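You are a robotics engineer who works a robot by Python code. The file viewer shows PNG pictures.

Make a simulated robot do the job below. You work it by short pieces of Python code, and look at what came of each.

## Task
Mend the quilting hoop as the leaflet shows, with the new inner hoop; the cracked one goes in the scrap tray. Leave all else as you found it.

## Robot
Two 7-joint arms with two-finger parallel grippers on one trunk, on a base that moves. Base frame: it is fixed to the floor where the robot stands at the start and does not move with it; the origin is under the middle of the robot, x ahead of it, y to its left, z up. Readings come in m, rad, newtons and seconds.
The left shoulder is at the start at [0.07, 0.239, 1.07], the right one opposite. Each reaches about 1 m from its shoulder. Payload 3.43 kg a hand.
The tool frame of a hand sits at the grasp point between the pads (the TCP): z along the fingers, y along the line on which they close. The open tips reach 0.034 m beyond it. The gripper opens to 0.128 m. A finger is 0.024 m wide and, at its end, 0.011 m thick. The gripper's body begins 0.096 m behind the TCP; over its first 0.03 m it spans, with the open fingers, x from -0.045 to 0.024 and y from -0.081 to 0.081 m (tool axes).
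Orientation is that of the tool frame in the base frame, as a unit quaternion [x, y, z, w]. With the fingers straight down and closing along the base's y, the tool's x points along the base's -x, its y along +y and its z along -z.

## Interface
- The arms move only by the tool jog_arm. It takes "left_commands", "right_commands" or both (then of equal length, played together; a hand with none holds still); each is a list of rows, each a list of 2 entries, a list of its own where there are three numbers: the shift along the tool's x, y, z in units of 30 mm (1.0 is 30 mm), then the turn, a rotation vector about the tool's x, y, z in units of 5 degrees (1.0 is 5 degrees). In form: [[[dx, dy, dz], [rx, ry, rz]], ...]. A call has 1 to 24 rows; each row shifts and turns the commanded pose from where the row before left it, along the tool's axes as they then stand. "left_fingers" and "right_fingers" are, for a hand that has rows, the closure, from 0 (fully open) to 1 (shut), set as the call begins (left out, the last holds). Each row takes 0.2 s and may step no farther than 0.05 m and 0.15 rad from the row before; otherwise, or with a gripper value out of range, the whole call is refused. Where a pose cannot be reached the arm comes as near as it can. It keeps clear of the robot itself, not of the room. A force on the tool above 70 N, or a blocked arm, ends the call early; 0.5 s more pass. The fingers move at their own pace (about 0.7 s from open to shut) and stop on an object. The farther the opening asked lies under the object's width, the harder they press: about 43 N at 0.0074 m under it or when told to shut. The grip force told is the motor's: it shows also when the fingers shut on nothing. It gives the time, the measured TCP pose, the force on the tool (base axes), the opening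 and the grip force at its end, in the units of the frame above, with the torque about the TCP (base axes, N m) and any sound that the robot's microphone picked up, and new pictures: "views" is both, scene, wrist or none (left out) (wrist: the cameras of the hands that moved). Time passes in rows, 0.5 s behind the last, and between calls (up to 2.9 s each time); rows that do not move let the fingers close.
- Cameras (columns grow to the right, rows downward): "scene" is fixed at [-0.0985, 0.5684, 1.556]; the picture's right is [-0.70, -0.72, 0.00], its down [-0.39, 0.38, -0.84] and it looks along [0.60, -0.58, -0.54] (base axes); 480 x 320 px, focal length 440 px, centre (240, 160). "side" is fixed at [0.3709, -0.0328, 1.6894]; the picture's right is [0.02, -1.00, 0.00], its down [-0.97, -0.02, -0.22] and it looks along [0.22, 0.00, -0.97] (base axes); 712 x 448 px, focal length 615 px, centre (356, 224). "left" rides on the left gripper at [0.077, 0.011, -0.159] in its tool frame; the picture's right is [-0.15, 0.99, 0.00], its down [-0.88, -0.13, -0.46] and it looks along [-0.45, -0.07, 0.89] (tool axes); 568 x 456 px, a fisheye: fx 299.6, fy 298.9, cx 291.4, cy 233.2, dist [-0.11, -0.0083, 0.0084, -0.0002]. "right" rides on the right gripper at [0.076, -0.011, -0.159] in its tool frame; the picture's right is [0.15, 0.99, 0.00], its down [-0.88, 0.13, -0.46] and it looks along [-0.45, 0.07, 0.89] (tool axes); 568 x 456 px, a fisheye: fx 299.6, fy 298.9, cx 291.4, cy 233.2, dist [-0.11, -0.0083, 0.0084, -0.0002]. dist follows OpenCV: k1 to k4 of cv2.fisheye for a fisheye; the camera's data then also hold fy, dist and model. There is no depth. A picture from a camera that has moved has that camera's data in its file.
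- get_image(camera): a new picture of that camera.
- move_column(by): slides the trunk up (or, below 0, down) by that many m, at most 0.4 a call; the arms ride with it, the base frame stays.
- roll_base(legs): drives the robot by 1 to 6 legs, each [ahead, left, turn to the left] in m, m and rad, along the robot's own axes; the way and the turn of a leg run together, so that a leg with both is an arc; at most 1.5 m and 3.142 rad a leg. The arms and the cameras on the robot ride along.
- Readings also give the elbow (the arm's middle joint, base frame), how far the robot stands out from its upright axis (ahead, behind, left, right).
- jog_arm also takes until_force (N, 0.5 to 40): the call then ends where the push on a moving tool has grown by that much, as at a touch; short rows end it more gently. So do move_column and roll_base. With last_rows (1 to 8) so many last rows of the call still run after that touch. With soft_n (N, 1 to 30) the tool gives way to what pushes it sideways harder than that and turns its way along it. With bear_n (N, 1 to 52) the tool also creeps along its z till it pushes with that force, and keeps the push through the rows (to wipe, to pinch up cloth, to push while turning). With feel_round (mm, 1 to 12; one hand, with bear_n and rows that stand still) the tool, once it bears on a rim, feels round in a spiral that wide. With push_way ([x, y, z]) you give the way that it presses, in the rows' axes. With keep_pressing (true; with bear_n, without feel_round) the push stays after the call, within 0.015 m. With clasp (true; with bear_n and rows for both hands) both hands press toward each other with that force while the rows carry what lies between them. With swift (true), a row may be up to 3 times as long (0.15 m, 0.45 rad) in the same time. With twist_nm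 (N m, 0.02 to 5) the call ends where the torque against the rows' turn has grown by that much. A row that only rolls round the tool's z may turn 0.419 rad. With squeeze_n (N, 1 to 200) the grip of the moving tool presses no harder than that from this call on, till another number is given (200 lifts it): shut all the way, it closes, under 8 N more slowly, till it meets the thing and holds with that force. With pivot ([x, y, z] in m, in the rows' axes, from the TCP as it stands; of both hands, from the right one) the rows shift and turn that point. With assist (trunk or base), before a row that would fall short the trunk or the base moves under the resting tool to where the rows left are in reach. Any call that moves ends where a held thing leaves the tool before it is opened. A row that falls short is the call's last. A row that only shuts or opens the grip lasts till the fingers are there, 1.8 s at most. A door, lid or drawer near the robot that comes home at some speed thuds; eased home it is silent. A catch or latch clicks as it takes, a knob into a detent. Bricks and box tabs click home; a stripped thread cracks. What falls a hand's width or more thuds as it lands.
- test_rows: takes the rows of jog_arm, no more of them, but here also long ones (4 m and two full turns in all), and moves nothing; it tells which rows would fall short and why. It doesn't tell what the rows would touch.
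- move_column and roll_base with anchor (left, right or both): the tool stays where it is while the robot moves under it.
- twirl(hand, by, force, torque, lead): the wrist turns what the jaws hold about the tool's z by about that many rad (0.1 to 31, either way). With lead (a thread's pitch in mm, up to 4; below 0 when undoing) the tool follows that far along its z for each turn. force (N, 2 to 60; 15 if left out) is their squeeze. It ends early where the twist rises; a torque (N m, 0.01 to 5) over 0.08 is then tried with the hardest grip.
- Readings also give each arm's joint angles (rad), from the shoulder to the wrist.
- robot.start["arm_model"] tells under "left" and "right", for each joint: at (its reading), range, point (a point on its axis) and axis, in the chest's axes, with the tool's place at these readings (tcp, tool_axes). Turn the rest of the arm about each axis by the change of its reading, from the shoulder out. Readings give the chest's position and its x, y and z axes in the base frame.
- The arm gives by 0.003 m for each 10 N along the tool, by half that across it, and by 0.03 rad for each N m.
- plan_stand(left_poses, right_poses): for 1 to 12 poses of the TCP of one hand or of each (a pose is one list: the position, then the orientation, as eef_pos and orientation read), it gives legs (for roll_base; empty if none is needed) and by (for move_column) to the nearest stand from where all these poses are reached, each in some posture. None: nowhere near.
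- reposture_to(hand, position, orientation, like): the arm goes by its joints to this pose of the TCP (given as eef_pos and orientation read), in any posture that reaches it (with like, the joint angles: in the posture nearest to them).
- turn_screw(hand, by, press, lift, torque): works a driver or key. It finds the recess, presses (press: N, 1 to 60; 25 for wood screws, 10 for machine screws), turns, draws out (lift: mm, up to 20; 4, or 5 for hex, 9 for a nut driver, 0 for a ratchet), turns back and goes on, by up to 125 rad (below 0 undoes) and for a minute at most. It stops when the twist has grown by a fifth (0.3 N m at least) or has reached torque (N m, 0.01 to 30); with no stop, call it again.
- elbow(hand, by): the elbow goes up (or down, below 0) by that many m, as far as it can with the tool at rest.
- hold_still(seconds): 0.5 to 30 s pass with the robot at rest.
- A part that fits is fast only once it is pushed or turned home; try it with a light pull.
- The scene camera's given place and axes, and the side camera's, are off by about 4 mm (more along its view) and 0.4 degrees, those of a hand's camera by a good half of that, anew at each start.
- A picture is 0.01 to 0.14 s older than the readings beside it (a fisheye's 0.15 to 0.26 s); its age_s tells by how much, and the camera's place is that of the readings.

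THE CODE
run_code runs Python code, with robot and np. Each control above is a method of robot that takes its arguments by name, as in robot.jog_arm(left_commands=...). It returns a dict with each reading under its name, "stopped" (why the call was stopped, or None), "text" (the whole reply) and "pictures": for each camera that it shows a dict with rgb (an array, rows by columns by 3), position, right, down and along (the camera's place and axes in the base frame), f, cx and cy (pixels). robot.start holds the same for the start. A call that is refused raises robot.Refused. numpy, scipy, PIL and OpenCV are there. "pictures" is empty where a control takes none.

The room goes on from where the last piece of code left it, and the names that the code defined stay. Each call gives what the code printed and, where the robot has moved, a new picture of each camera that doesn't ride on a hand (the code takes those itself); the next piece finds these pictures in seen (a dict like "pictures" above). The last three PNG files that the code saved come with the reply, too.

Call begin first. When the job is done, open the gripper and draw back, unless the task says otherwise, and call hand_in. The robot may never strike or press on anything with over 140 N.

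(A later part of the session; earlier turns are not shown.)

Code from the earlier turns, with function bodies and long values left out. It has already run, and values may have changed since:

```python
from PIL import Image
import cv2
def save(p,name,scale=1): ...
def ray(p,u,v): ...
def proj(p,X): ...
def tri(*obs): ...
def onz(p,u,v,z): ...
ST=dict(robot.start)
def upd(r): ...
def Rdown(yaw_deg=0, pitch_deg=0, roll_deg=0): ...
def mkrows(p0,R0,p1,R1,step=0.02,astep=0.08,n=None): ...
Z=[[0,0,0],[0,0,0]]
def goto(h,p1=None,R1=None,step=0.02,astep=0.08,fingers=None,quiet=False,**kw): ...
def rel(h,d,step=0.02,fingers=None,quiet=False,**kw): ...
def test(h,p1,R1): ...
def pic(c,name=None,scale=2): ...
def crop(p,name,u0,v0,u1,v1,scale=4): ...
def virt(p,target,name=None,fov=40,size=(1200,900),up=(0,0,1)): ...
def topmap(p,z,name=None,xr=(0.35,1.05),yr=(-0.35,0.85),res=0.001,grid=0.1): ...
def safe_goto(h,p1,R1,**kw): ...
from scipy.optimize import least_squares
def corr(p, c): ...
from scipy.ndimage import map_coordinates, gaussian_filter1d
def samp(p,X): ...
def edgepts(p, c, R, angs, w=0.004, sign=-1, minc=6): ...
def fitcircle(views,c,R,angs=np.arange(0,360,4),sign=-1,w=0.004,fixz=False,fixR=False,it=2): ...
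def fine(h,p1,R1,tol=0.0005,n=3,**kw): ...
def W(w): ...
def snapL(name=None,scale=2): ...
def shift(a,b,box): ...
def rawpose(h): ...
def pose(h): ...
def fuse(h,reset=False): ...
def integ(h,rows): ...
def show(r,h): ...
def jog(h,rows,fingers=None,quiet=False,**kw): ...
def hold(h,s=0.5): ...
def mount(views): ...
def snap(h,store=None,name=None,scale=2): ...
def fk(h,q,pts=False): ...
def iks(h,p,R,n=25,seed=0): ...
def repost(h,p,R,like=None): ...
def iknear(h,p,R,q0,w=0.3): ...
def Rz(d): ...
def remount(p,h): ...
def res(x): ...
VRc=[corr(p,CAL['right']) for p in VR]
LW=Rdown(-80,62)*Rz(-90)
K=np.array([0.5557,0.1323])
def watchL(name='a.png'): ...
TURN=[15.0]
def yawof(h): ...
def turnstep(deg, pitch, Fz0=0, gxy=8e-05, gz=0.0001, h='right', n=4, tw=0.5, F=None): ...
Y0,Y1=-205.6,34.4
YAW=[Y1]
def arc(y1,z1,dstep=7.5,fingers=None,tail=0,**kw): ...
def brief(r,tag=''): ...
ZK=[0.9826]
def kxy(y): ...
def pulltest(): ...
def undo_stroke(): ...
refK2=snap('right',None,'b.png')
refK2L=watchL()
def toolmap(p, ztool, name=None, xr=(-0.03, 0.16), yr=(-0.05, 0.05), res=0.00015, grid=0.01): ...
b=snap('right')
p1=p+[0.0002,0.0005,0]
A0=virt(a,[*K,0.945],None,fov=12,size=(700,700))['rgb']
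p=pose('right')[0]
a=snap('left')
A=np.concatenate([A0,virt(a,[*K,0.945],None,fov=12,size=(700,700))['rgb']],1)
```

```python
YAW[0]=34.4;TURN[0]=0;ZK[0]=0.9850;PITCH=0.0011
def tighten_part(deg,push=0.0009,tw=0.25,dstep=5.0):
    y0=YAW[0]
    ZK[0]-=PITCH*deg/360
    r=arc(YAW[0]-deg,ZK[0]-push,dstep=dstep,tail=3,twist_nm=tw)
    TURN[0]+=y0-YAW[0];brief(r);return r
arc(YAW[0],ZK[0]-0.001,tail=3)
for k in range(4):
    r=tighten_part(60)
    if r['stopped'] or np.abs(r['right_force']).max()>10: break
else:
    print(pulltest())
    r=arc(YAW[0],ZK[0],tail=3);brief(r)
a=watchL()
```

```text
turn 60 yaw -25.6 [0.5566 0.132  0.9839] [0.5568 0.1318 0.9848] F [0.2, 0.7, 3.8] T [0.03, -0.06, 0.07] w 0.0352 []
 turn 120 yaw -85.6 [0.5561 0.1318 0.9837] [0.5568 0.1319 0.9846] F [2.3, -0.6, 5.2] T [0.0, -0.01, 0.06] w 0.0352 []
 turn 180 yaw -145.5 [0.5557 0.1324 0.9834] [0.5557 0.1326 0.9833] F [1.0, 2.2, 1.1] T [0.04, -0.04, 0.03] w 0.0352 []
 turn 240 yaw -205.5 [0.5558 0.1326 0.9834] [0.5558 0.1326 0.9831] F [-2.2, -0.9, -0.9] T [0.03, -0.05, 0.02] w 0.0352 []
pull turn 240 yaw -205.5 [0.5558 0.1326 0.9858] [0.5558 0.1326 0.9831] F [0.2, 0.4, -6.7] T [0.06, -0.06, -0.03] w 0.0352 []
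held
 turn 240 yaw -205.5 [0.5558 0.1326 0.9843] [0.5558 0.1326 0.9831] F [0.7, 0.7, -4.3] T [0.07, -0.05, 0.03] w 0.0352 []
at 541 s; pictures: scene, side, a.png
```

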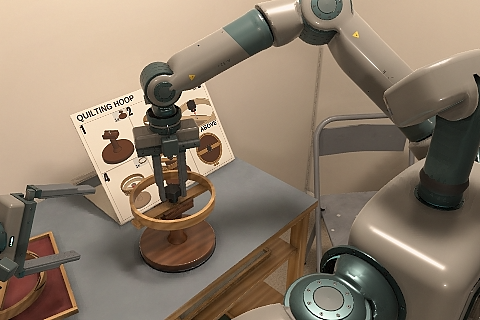

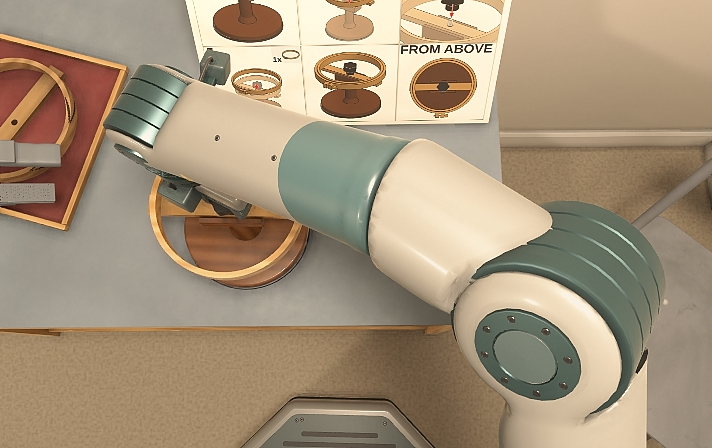

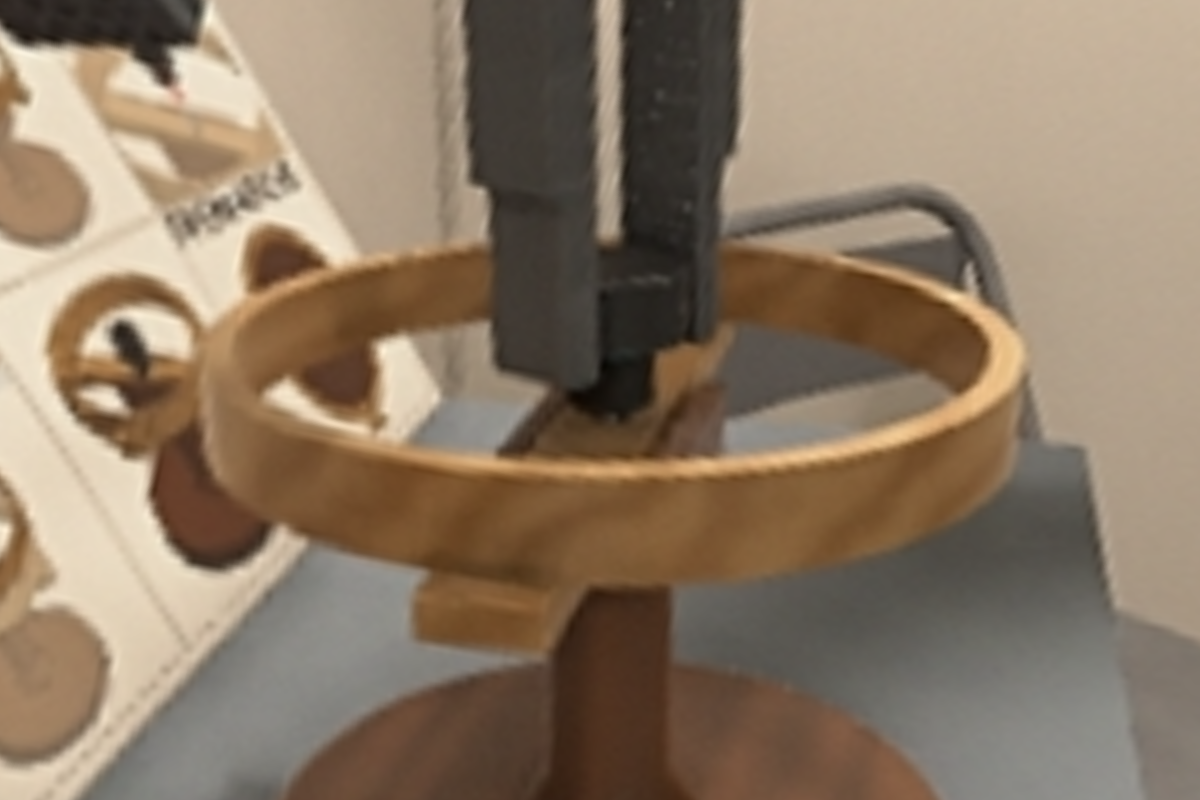

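```python
ZK[0]=0.9838
def regrip(y):
    arc(YAW[0],ZK[0]);jog('right',[Z]*2,fingers=W(0.05),quiet=True)
    arc(y,ZK[0],dstep=8.4)
    jog('right',[Z]*2,fingers=W(0.04),quiet=True)
    r=jog('right',[Z]*7,fingers=1.0,squeeze_n=25,quiet=True);brief(r,'grip');return r
done=False
for s_ in range(4):
    regrip(Y1)
    for k in range(3):
        r=tighten_part(80,push=0.0003,tw=0.2,dstep=5.0)
        if r['stopped'] or np.abs(r['right_force']).max()>10 or r['right_ft_torque'][2]>0.15: done=True;break
    if done: break
a=watchL()
```

```text
grip turn 240 yaw 34.5 [0.5566 0.133  0.9844] [0.5559 0.1327 0.9843] F [1.4, 0.5, -0.1] T [0.03, -0.03, 0.03] w 0.0351 []
 turn 320 yaw -45.6 [0.5562 0.1317 0.9832] [0.5558 0.1313 0.9831] F [0.2, -3.2, 1.6] T [-0.01, 0.04, 0.02] w 0.0351 []
 turn 400 yaw -125.7 [0.5557 0.1319 0.9833] [0.5556 0.1316 0.9839] F [-7.4, -8.2, 4.4] T [-0.1, 0.14, 0.05] w 0.0351 []
 turn 480 yaw -205.6 [0.5558 0.1327 0.9831] [0.5556 0.1328 0.9838] F [-5.4, -0.7, 2.3] T [-0.15, 0.12, 0.03] w 0.0351 []
grip turn 480 yaw 34.7 [0.5585 0.1335 0.9835] [0.5589 0.1332 0.9838] F [-1.7, -0.7, 0.8] T [-0.02, 0.0, -0.03] w 0.0351 []
 turn 560 yaw -45.3 [0.5568 0.1314 0.9827] [0.5578 0.1304 0.9832] F [0.9, -0.1, 3.9] T [-0.11, -0.14, 0.02] w 0.0351 []
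 turn 640 yaw -125.3 [0.5551 0.1318 0.9823] [0.5536 0.1315 0.9822] F [-3.7, -5.7, 2.1] T [-0.1, 0.15, 0.05] w 0.0351 []
 turn 720 yaw -205.4 [0.5564 0.1335 0.9821] [0.5575 0.1353 0.9822] F [0.2, 8.0, 0.9] T [-0.05, -0.02, 0.07] w 0.0351 []
grip turn 720 yaw 34.6 [0.5572 0.1314 0.9809] [0.5556 0.1309 0.9798] F [-1.1, 6.1, -0.6] T [0.16, 0.11, 0.1] w 0.0351 []
 turn 800 yaw -45.5 [0.5562 0.1319 0.9816] [0.5557 0.132  0.9813] F [-4.0, 2.9, -1.5] T [0.0, -0.14, 0.06] w 0.0351 []
 turn 880 yaw -125.5 [0.5568 0.1322 0.981 ] [0.5589 0.1327 0.9798] F [5.9, 3.1, -3.0] T [0.13, -0.19, 0.01] w 0.0351 []
 turn 960 yaw -205.5 [0.5556 0.1318 0.981 ] [0.5551 0.1301 0.9805] F [-4.1, -3.0, -4.2] T [0.03, 0.02, 0.09] w 0.0351 []
grip turn 960 yaw 34.4 [0.5574 0.1338 0.9827] [0.5566 0.1348 0.9827] F [-3.3, 4.2, 0.3] T [0.01, -0.05, 0.01] w 0.0381 []
 turn 1040 yaw -45.6 [0.5567 0.1308 0.9817] [0.5573 0.128  0.9833] F [-3.1, -9.8, 3.6] T [-0.12, 0.14, 0.1] w 0.0381 []
 turn 1120 yaw -125.6 [0.5572 0.1369 0.9822] [0.5572 0.137  0.9822] F [1.7, 11.7, 5.4] T [0.25, -0.02, 0.08] w 0.0381 []
at 632 s; pictures: scene, side, a.png
```

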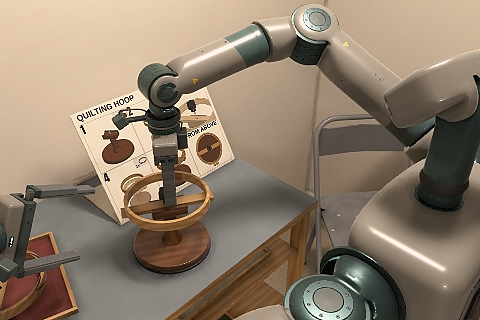

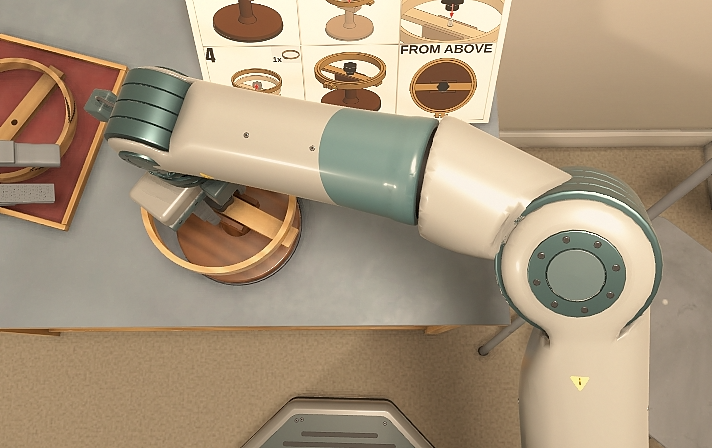

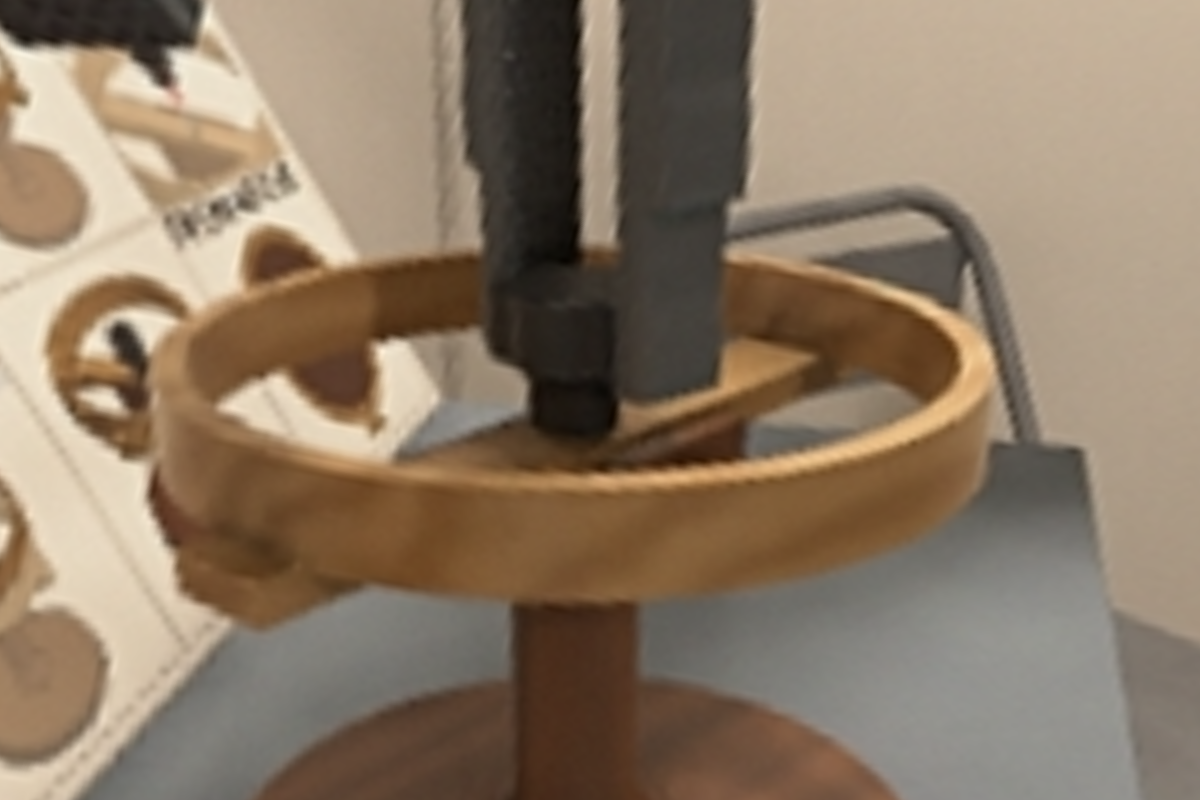

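```python
jog('right',[Z]*4,fingers=W(0.062))
rel('right',[0,0,0.045],step=0.005,until_force=4)
a=watchL()
safe_goto('right',[0.56,0.125,1.04],Rdown(-90),fingers=W(0.07),quiet=True);YAW[0]=-90
b=snap('right',None,'b.png')
print(fitcircle([b],[0.56,0.145,0.956],0.0953,w=0.008,fixz=True,it=4))
topmap(b,0.964,'c.png',xr=(0.45,0.67),yr=(0.03,0.25),res=0.00022,grid=0.01);
```

```text
right t 634.2 est [0.5569 0.1375 0.9817] raw [0.5566 0.1382 0.9813] z [ 0.003  0.004 -1.   ] yaw -125.7 F [1.1, 0.1, -0.1] T [0.02, 0.02, 0.04] w 0.0623 g 0.1
right t 636.8 est [0.5571 0.1359 1.0266] raw [0.5575 0.1329 1.0262] z [ 0.003  0.005 -1.   ] yaw -125.7 F [-0.5, 0.4, 0.3] T [-0.01, 0.0, 0.03] w 0.0623 g 0.0
(array([0.5618, 0.1465, 0.956 , 0.0956]), 78, 0.15)
at 640 s; pictures: scene, side, a.png, b.png, c.png
```

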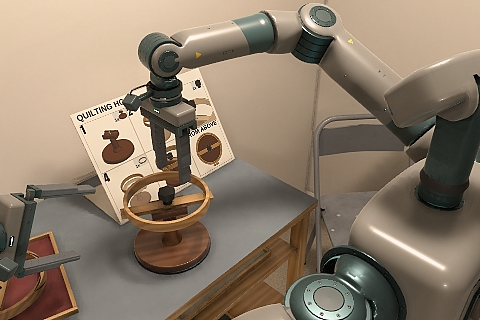

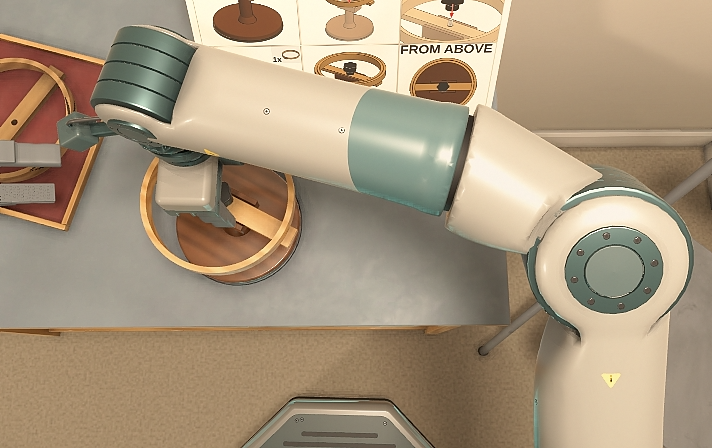

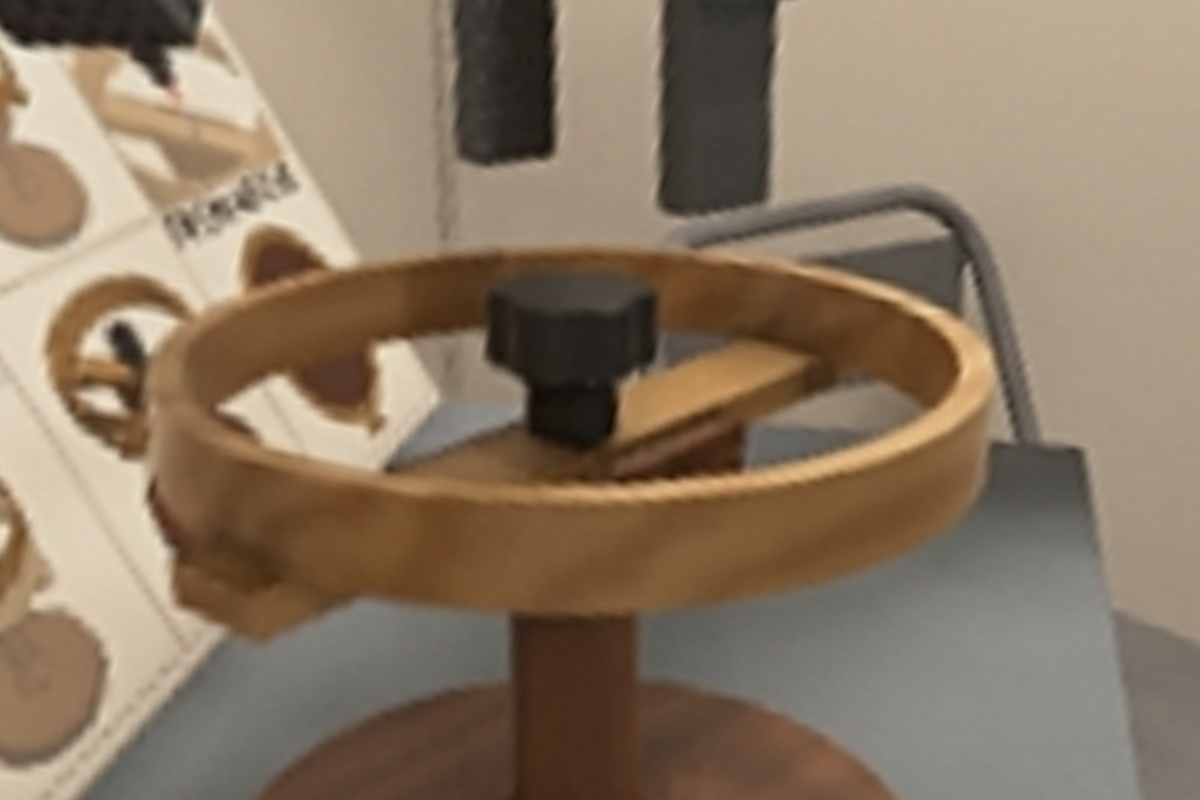

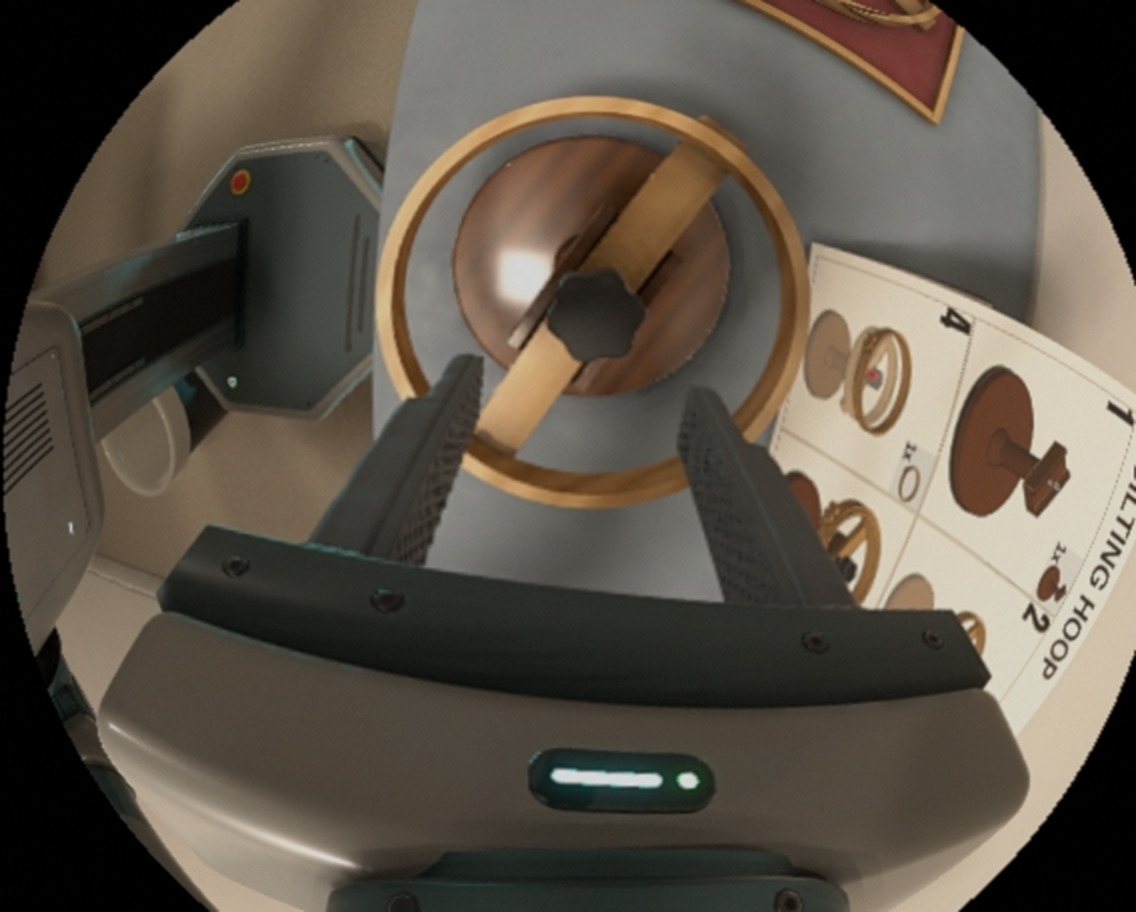

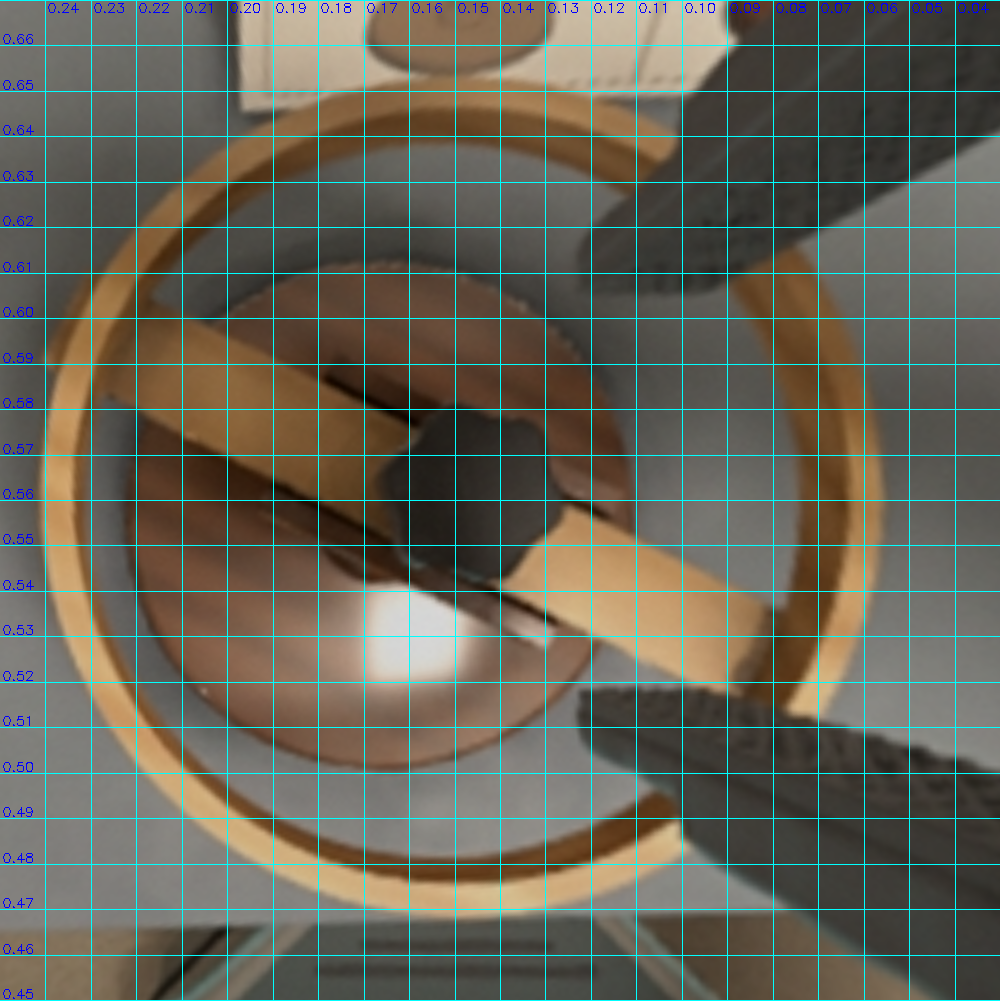

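```python
FREEZE={'left':False,'right':False}
_fuse=fuse
def fuse(h,reset=False):
    if FREEZE[h] and not reset: return
    _fuse(h,reset)
def knobfit(p,c,z=0.9645,draw=None):
    c=np.array(c,float)
    for it in range(3):
        th=np.radians(np.arange(0,360,5));rs=np.arange(0.012,0.027,0.0001);pts=[]
        for t in th:
            X=np.c_[c[0]+rs*np.cos(t),c[1]+rs*np.sin(t),np.full(len(rs),z)]
            s_=samp(p,X);g=np.gradient(gaussian_filter1d((s_[:,0]-s_[:,2])+0.3*s_[:,0],4));i=np.argmax(g)
            if g[i]>0.5: pts.append(X[i,:2])
        pts=np.array(pts);best=None
        for ph in np.radians([0,20,40]):
            def f(x):
                d=pts-x[:2];return (np.hypot(*d.T)-x[2]-0.0014*np.cos(6*(np.arctan2(d[:,1],d[:,0])-x[3])))*1000
            s=least_squares(f,[*c,0.0185,ph],loss='cauchy',f_scale=0.4,x_scale=[1e-3,1e-3,1e-3,0.05])
            if best is None or s.cost<best.cost: best=s
        c=best.x[:2]
    x=best.x
    if draw:
        im=topmap(p,z,None,xr=(c[0]-0.03,c[0]+0.03),yr=(c[1]-0.03,c[1]+0.03),res=0.0001,grid=0)
        for t in np.radians(np.arange(0,360,3)):
            r_=x[2]+0.0014*np.cos(6*(t-x[3]));cv2.circle(im,(int(300-r_*np.sin(t)/0.0001-5),int(300-r_*np.cos(t)/0.0001-5)),1,(0,255,0),-1)
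        Image.fromarray(im).save(draw)
    # returns centre, mean radius, lobe angle (deg, mod 60), residual
    return x[:2],round(x[2],4),round(np.degrees(x[3])%60,1),round(float(np.median(abs(best.fun))),2)
print('old',knobfit(VRc[2],[0.556,0.132]),knobfit(VRc[3],[0.556,0.132]))
KN=np.array([0.5618,0.1465])
def overhead(y,name=None):
    R=Rdown(y);p=np.r_[KN,1.015]-R.apply([0.06,-0.008,0])
    safe_goto('right',p,R,quiet=True,astep=0.12);YAW[0]=y
    b=snap('right');o=knobfit(b,KN,draw=name);print(y,o,fitcircle([b],[*KN,0.956],0.0953,w=0.004,fixz=True,it=2));return o
o1=overhead(-150,'a.png');o2=overhead(-60,'b.png');o3=overhead(30,'c.png')
```

```text
old (array([0.5557, 0.1324]), np.float64(0.0191), np.float64(35.8), 0.23) (array([0.556 , 0.1311]), np.float64(0.0187), np.float64(35.2), 0.25)
-150 (array([0.5616, 0.1458]), np.float64(0.0186), np.float64(16.8), 0.15) (array([0.5617, 0.1464, 0.956 , 0.0952]), 83, 0.11)
-60 (array([0.5632, 0.146 ]), np.float64(0.019), np.float64(17.0), 0.11) (array([0.5629, 0.1465, 0.956 , 0.0956]), 83, 0.1)
30 (array([0.5616, 0.1458]), np.float64(0.0189), np.float64(16.3), 0.11) (array([0.5613, 0.1462, 0.956 , 0.0954]), 82, 0.1)
at 650 s; pictures: scene, side, a.png, b.png, c.png
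```

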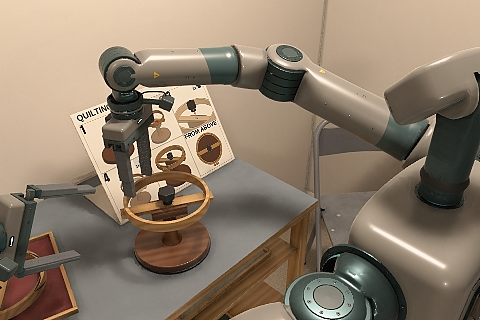

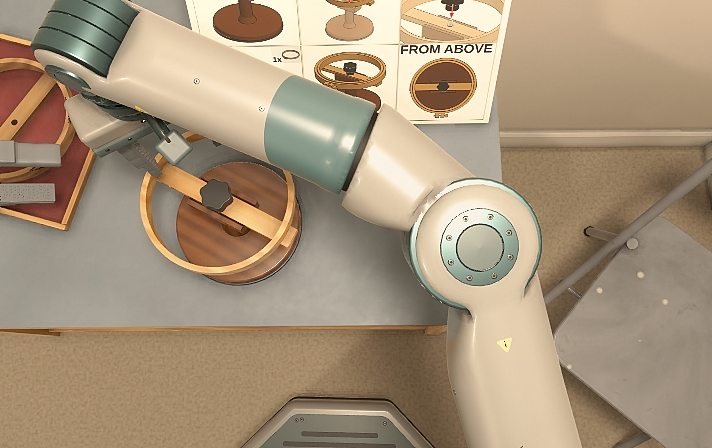

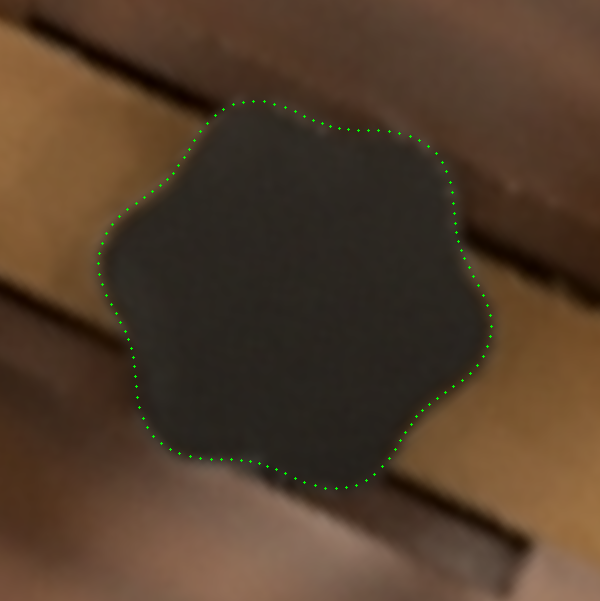

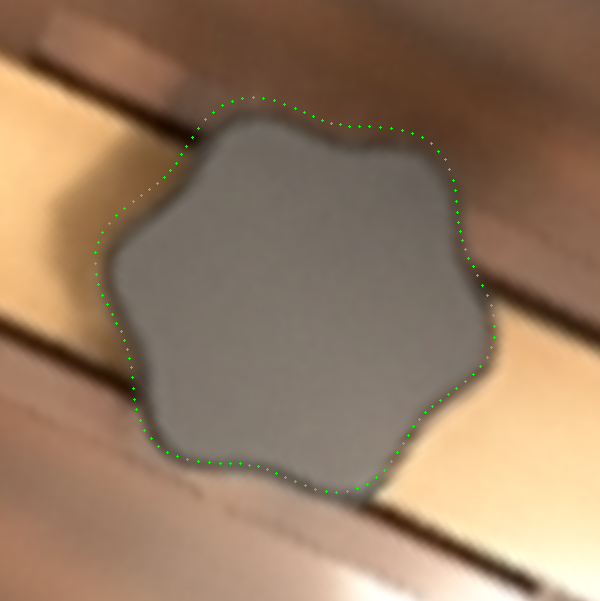

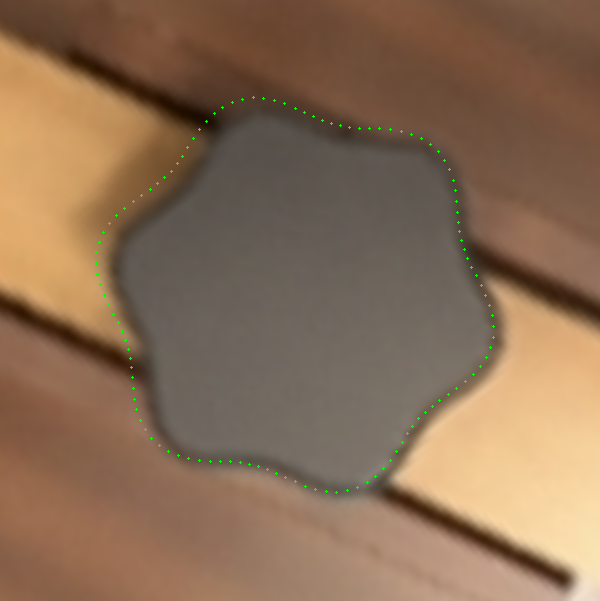

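```python
KN=np.array([0.5620,0.1460])
def kxy(y): return KN
safe_goto('right',[*KN,1.015],Rdown(16.7),fingers=W(0.066),quiet=True);YAW[0]=16.7
goto('right',[*KN,0.9812],Rdown(16.7),step=0.004,until_force=4)
FREEZE['right']=True
def ecc(name=None):
    b=snap('right');o=knobfit(b,KN,draw=name);e=b['R'].inv().apply(np.r_[o[0]-b['tcp'][:2],0])[:2]
    print('  yaw %.1f'%YAW[0],o,'tool-frame offset mm',(e*1000).round(2));return o,e
e1=ecc('a.png')
arc(-163.3,0.9812,dstep=8.4)
e2=ecc('b.png')
arc(16.7,0.9812,dstep=8.4)
e3=ecc()
```

```text
right t 654.1 est [0.5624 0.1462 0.9814] raw [0.5635 0.1468 0.982 ] z [ 0.001  0.    -1.   ] yaw 16.7 F [0.3, 0.1, 0.2] T [0.02, -0.01, 0.0] w 0.0663 g 0.1
  yaw 16.7 (array([0.5618, 0.1432]), np.float64(0.0203), np.float64(17.7), 0.67) tool-frame offset mm [ 1.41 -2.75]
  yaw -163.3 (array([0.5606, 0.1447]), np.float64(0.0187), np.float64(16.2), 0.18) tool-frame offset mm [-1.75  0.82]
  yaw 16.7 (array([0.5631, 0.1452]), np.float64(0.0188), np.float64(15.9), 0.23) tool-frame offset mm [-0.84 -1.06]
at 665 s; pictures: scene, side, a.png, b.png
```

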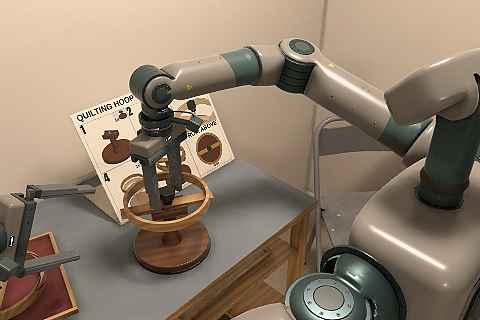

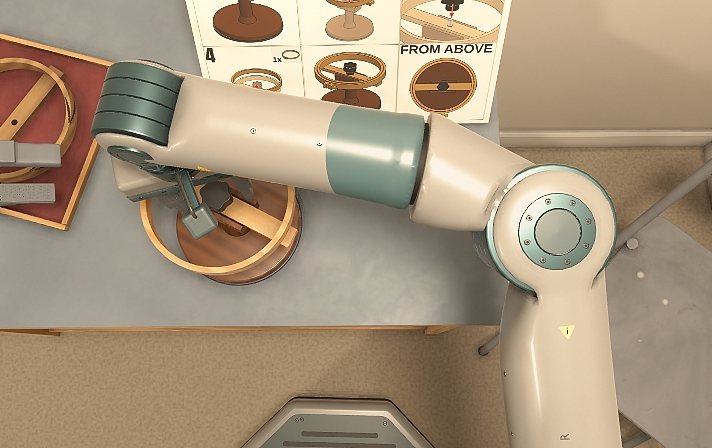

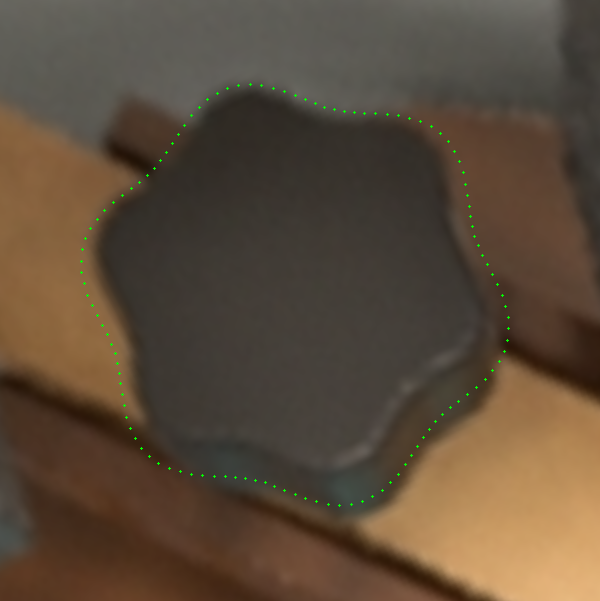

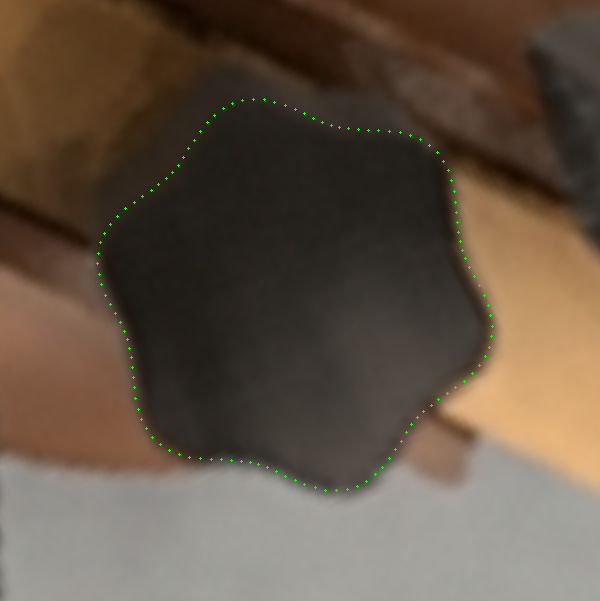

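```python
KN=np.array([0.5619,0.1450]);ZK[0]=0.9812
def grip_knob(y):
    arc(y,ZK[0],dstep=8.4)
    jog('right',[Z]*3,fingers=W(0.042),quiet=True)
    r=jog('right',[Z]*6,fingers=1.0,squeeze_n=8,quiet=True)
    r=jog('right',[Z]*5,fingers=1.0,squeeze_n=25,quiet=True);brief(r,'grip');return r
def tighten(total,part=30,tw=0.2,tmax=0.16):
    global KN
    for k in range(int(total/part)):
        F=np.array(ST['right_force']);KN=KN+np.clip(0.00005*F[:2],-0.0003,0.0003);ZK[0]+=np.clip(0.00008*(F[2]-1),-0.0003,0.0003)
        r=tighten_part(part,push=0,tw=tw,dstep=3.75)
        if r['stopped']: return 'stop'
        if np.hypot(*r['right_force'][:2])>6.5: return 'side'
        if r['right_ft_torque'][2]>tmax: return 'torque'
    return 'ok'
grip_knob(16.3)
print(tighten(180))
a=watchL()
```

```text
grip turn 1120 yaw 16.3 [0.5619 0.145  0.9812] [0.5604 0.1445 0.9816] F [-0.1, 1.3, 0.1] T [-0.01, -0.02, 0.01] w 0.0348 []
 turn 1150 yaw -13.7 [0.5619 0.1451 0.981 ] [0.5605 0.1446 0.9815] F [-2.8, -2.3, 1.6] T [0.06, 0.0, 0.04] w 0.0348 []
 turn 1180 yaw -43.7 [0.5618 0.1449 0.981 ] [0.5605 0.1446 0.9814] F [-1.5, -1.7, 1.1] T [0.02, -0.06, 0.02] w 0.0348 []
 turn 1210 yaw -73.7 [0.5617 0.1449 0.9809] [0.5605 0.1446 0.9813] F [0.0, -2.8, -1.4] T [0.04, -0.04, 0.02] w 0.0348 []
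 turn 1240 yaw -103.7 [0.5617 0.1447 0.9806] [0.5616 0.1448 0.9804] F [0.7, -0.1, -0.4] T [0.02, -0.06, 0.03] w 0.0348 []
 turn 1270 yaw -133.7 [0.5617 0.1447 0.9804] [0.5616 0.1449 0.9803] F [-1.4, -2.3, -0.9] T [0.06, -0.04, 0.04] w 0.0348 []
 turn 1300 yaw -163.7 [0.5616 0.1446 0.9802] [0.5616 0.1449 0.9802] F [-1.4, -2.3, 0.4] T [-0.02, -0.04, 0.05] w 0.0348 []
ok
at 685 s; pictures: scene, side, a.png
```

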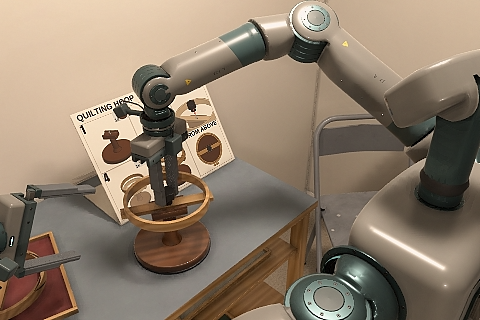

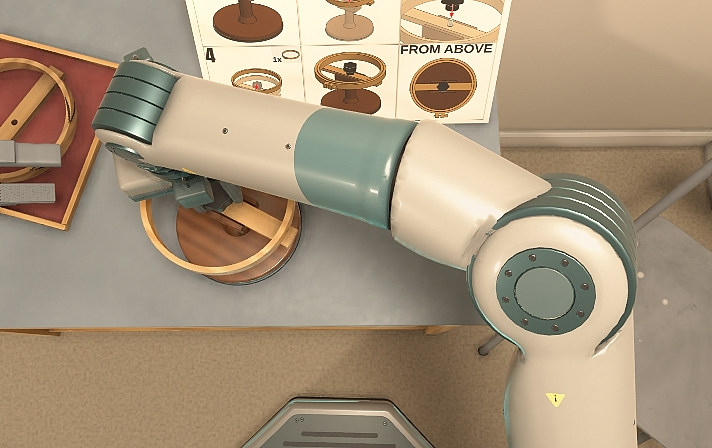

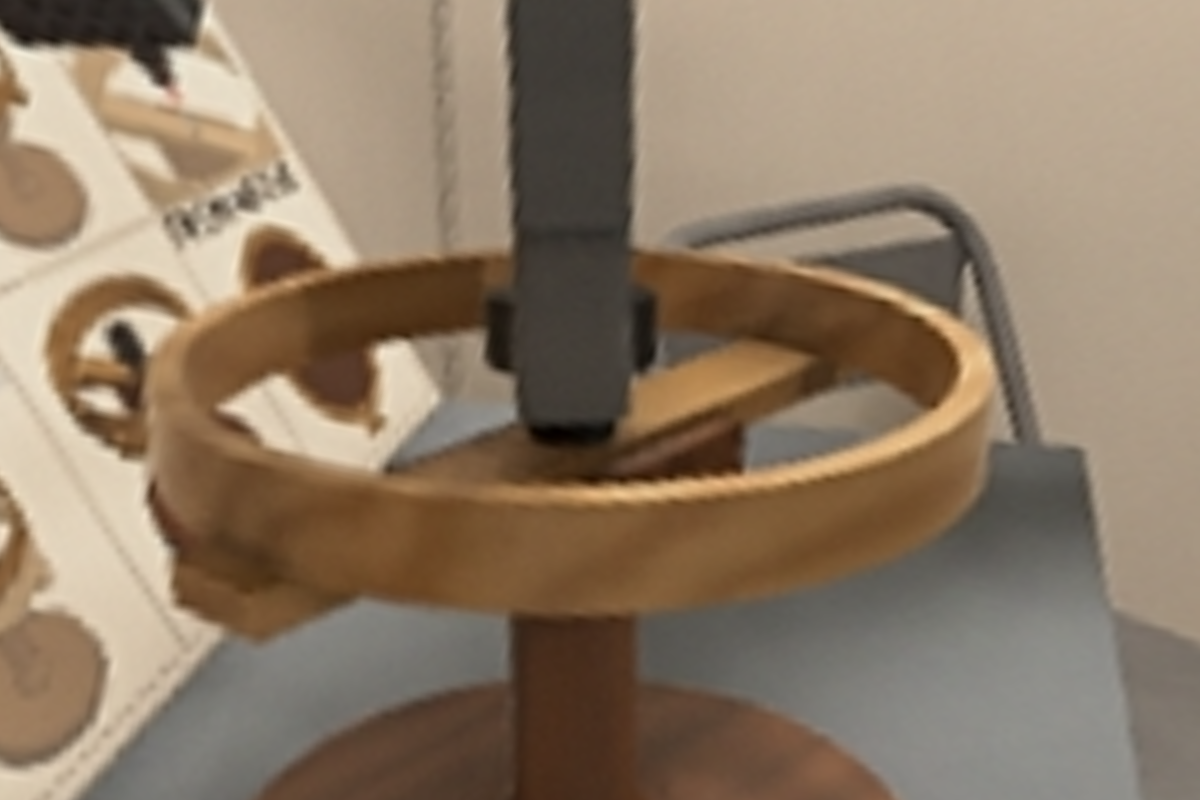

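```python
def release_knob():
    jog('right',[Z]*3,fingers=W(0.056),quiet=True)
for s_ in range(2):
    release_knob()
    r=grip_knob(YAW[0]+180)
    st=tighten(180);print(st)
    if st!='ok':break
a=watchL()
```

```text
grip turn 1300 yaw 16.3 [0.5616 0.1446 0.9802] [0.5608 0.1446 0.9816] F [1.4, 1.9, 0.3] T [0.03, -0.02, -0.03] w 0.035 []
 turn 1330 yaw -13.7 [0.5617 0.1447 0.98  ] [0.5608 0.145  0.9815] F [-2.6, -2.2, -0.1] T [0.09, -0.03, 0.06] w 0.035 []
 turn 1360 yaw -43.7 [0.5616 0.1446 0.9799] [0.562  0.1444 0.9823] F [0.7, 0.5, 0.5] T [0.04, 0.03, 0.05] w 0.035 []
 turn 1390 yaw -73.7 [0.5616 0.1446 0.9797] [0.5624 0.1446 0.9822] F [-0.1, 2.3, 1.7] T [0.03, 0.0, 0.04] w 0.035 []
 turn 1420 yaw -103.7 [0.5616 0.1447 0.9797] [0.5614 0.1452 0.9821] F [2.7, 2.8, 0.0] T [0.02, -0.01, 0.02] w 0.035 []
 turn 1450 yaw -133.7 [0.5617 0.1449 0.9795] [0.5618 0.1451 0.982 ] F [-1.4, -0.8, 0.2] T [0.01, 0.0, -0.01] w 0.035 []
 turn 1480 yaw -163.7 [0.5617 0.1448 0.9794] [0.5619 0.1448 0.9819] F [3.8, -1.5, 0.1] T [0.06, -0.03, 0.12] w 0.035 []
ok
grip turn 1480 yaw 16.3 [0.5617 0.1448 0.9794] [0.5612 0.1447 0.981 ] F [2.7, -0.7, 0.8] T [0.02, -0.03, 0.03] w 0.0349 []
right t 724.7 est [0.5613 0.1447 0.9809] raw [0.5613 0.1447 0.9809] z [ 0.002 -0.004 -1.   ] yaw -12.4 F [-1.5, -3.1, -1.7] T [0.07, 0.0, -0.16] w 0.0349 g 24.4
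   > stopped in row 9 (right hand): the torque grew by the amount asked; the commanded pose is now the measured one
 turn 1509 yaw -12.4 [0.5613 0.1447 0.9809] [0.5613 0.1447 0.9809] F [-1.5, -3.1, -1.7] T [0.07, 0.0, -0.16] w 0.0349 []
stop
at 725 s; pictures: scene, side, a.png
```

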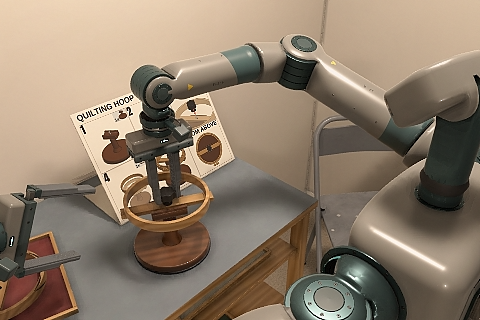

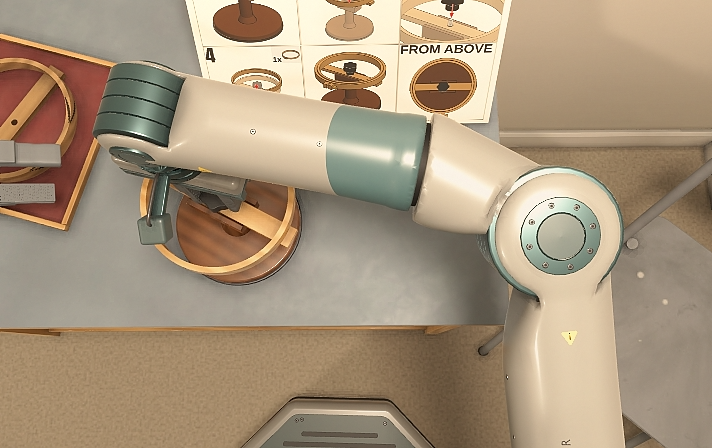

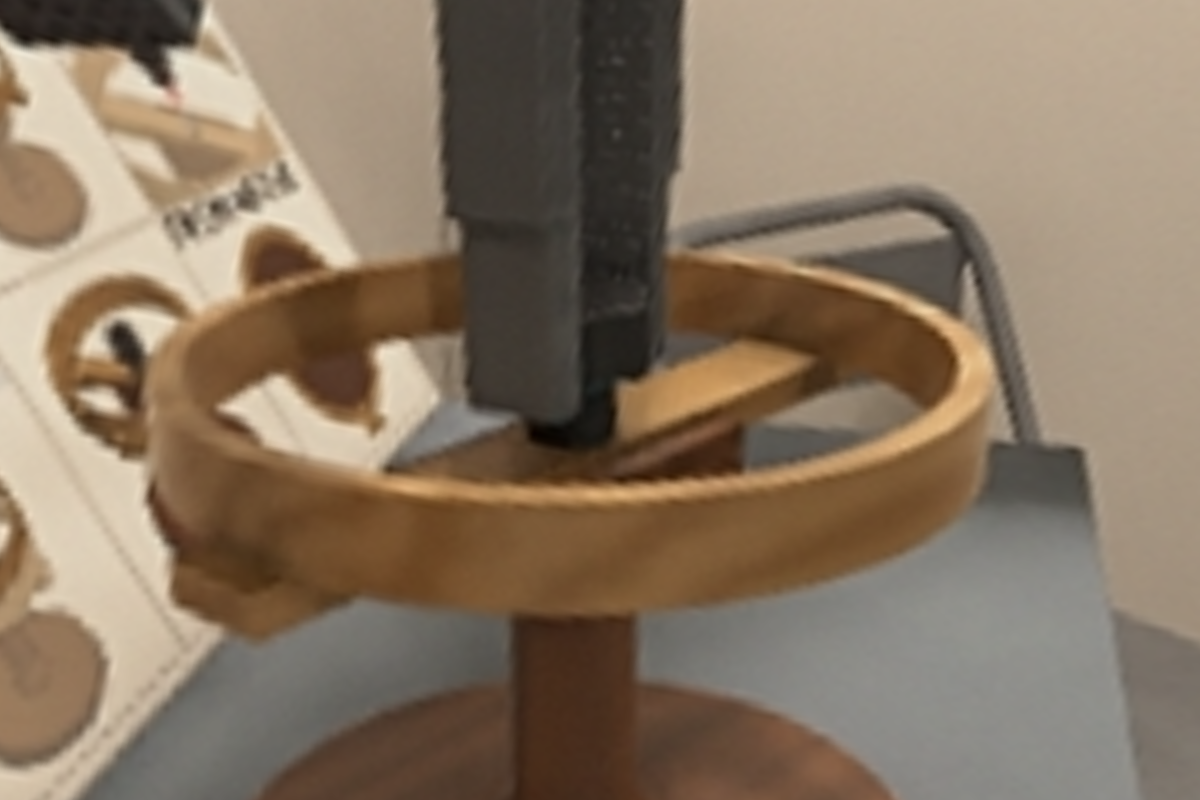

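```python
KN=pose('right')[0][:2].copy();ZK[0]=pose('right')[0][2]
hold('right',1)
for i in range(8):
    r=jog('right',[[[0,0,0],[0,0,0.15]]]*2+[Z]*6,quiet=True);YAW[0]-=1.5;TURN[0]+=1.5
    Rr=rawpose('right')[1].apply([0,1,0]);brief(r,'raw yaw %.1f'%np.degrees(np.arctan2(-Rr[0],Rr[1])))
    if r['right_ft_torque'][2]>0.30: break
a=watchL()
```

```text
right t 726.2 est [0.5613 0.1447 0.9809] raw [0.5613 0.1447 0.9809] z [ 0.002 -0.004 -1.   ] yaw -12.4 F [-1.6, -2.4, -0.4] T [0.02, -0.02, -0.09] w 0.0349 g 24.6
raw yaw -13.2 turn 1510 yaw -13.9 [0.5613 0.1447 0.9809] [0.5613 0.1447 0.9809] F [-1.7, -1.7, 0.4] T [0.03, -0.04, 0.14] w 0.0349 []
raw yaw -14.9 turn 1512 yaw -15.4 [0.5613 0.1447 0.9809] [0.5613 0.1448 0.9809] F [-1.8, -2.1, 0.7] T [0.04, -0.01, 0.11] w 0.0349 []
raw yaw -16.2 turn 1513 yaw -16.9 [0.5613 0.1447 0.9809] [0.562  0.1438 0.9813] F [-1.1, -1.4, 0.4] T [0.06, -0.07, 0.11] w 0.0349 []
raw yaw -17.7 turn 1515 yaw -18.4 [0.5613 0.1447 0.9809] [0.562  0.1438 0.9813] F [-2.8, -1.1, -0.4] T [0.05, -0.04, 0.13] w 0.0349 []
raw yaw -19.3 turn 1516 yaw -19.9 [0.5613 0.1447 0.9809] [0.562  0.1438 0.9813] F [-1.6, -1.6, 0.9] T [0.05, -0.01, 0.12] w 0.0349 []
raw yaw -20.9 turn 1518 yaw -21.4 [0.5613 0.1447 0.9809] [0.562  0.1438 0.9813] F [-2.2, -2.0, 1.3] T [0.02, 0.0, 0.15] w 0.0349 []
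raw yaw -22.3 turn 1519 yaw -22.9 [0.5613 0.1447 0.9809] [0.562  0.1438 0.9813] F [-1.1, -2.1, 2.1] T [0.05, 0.03, 0.12] w 0.0349 []
raw yaw -23.8 turn 1521 yaw -24.4 [0.5613 0.1447 0.9809] [0.562  0.1437 0.9813] F [0.8, 2.0, 0.7] T [0.05, -0.02, 0.12] w 0.0349 []
at 740 s; pictures: scene, side, a.png
```

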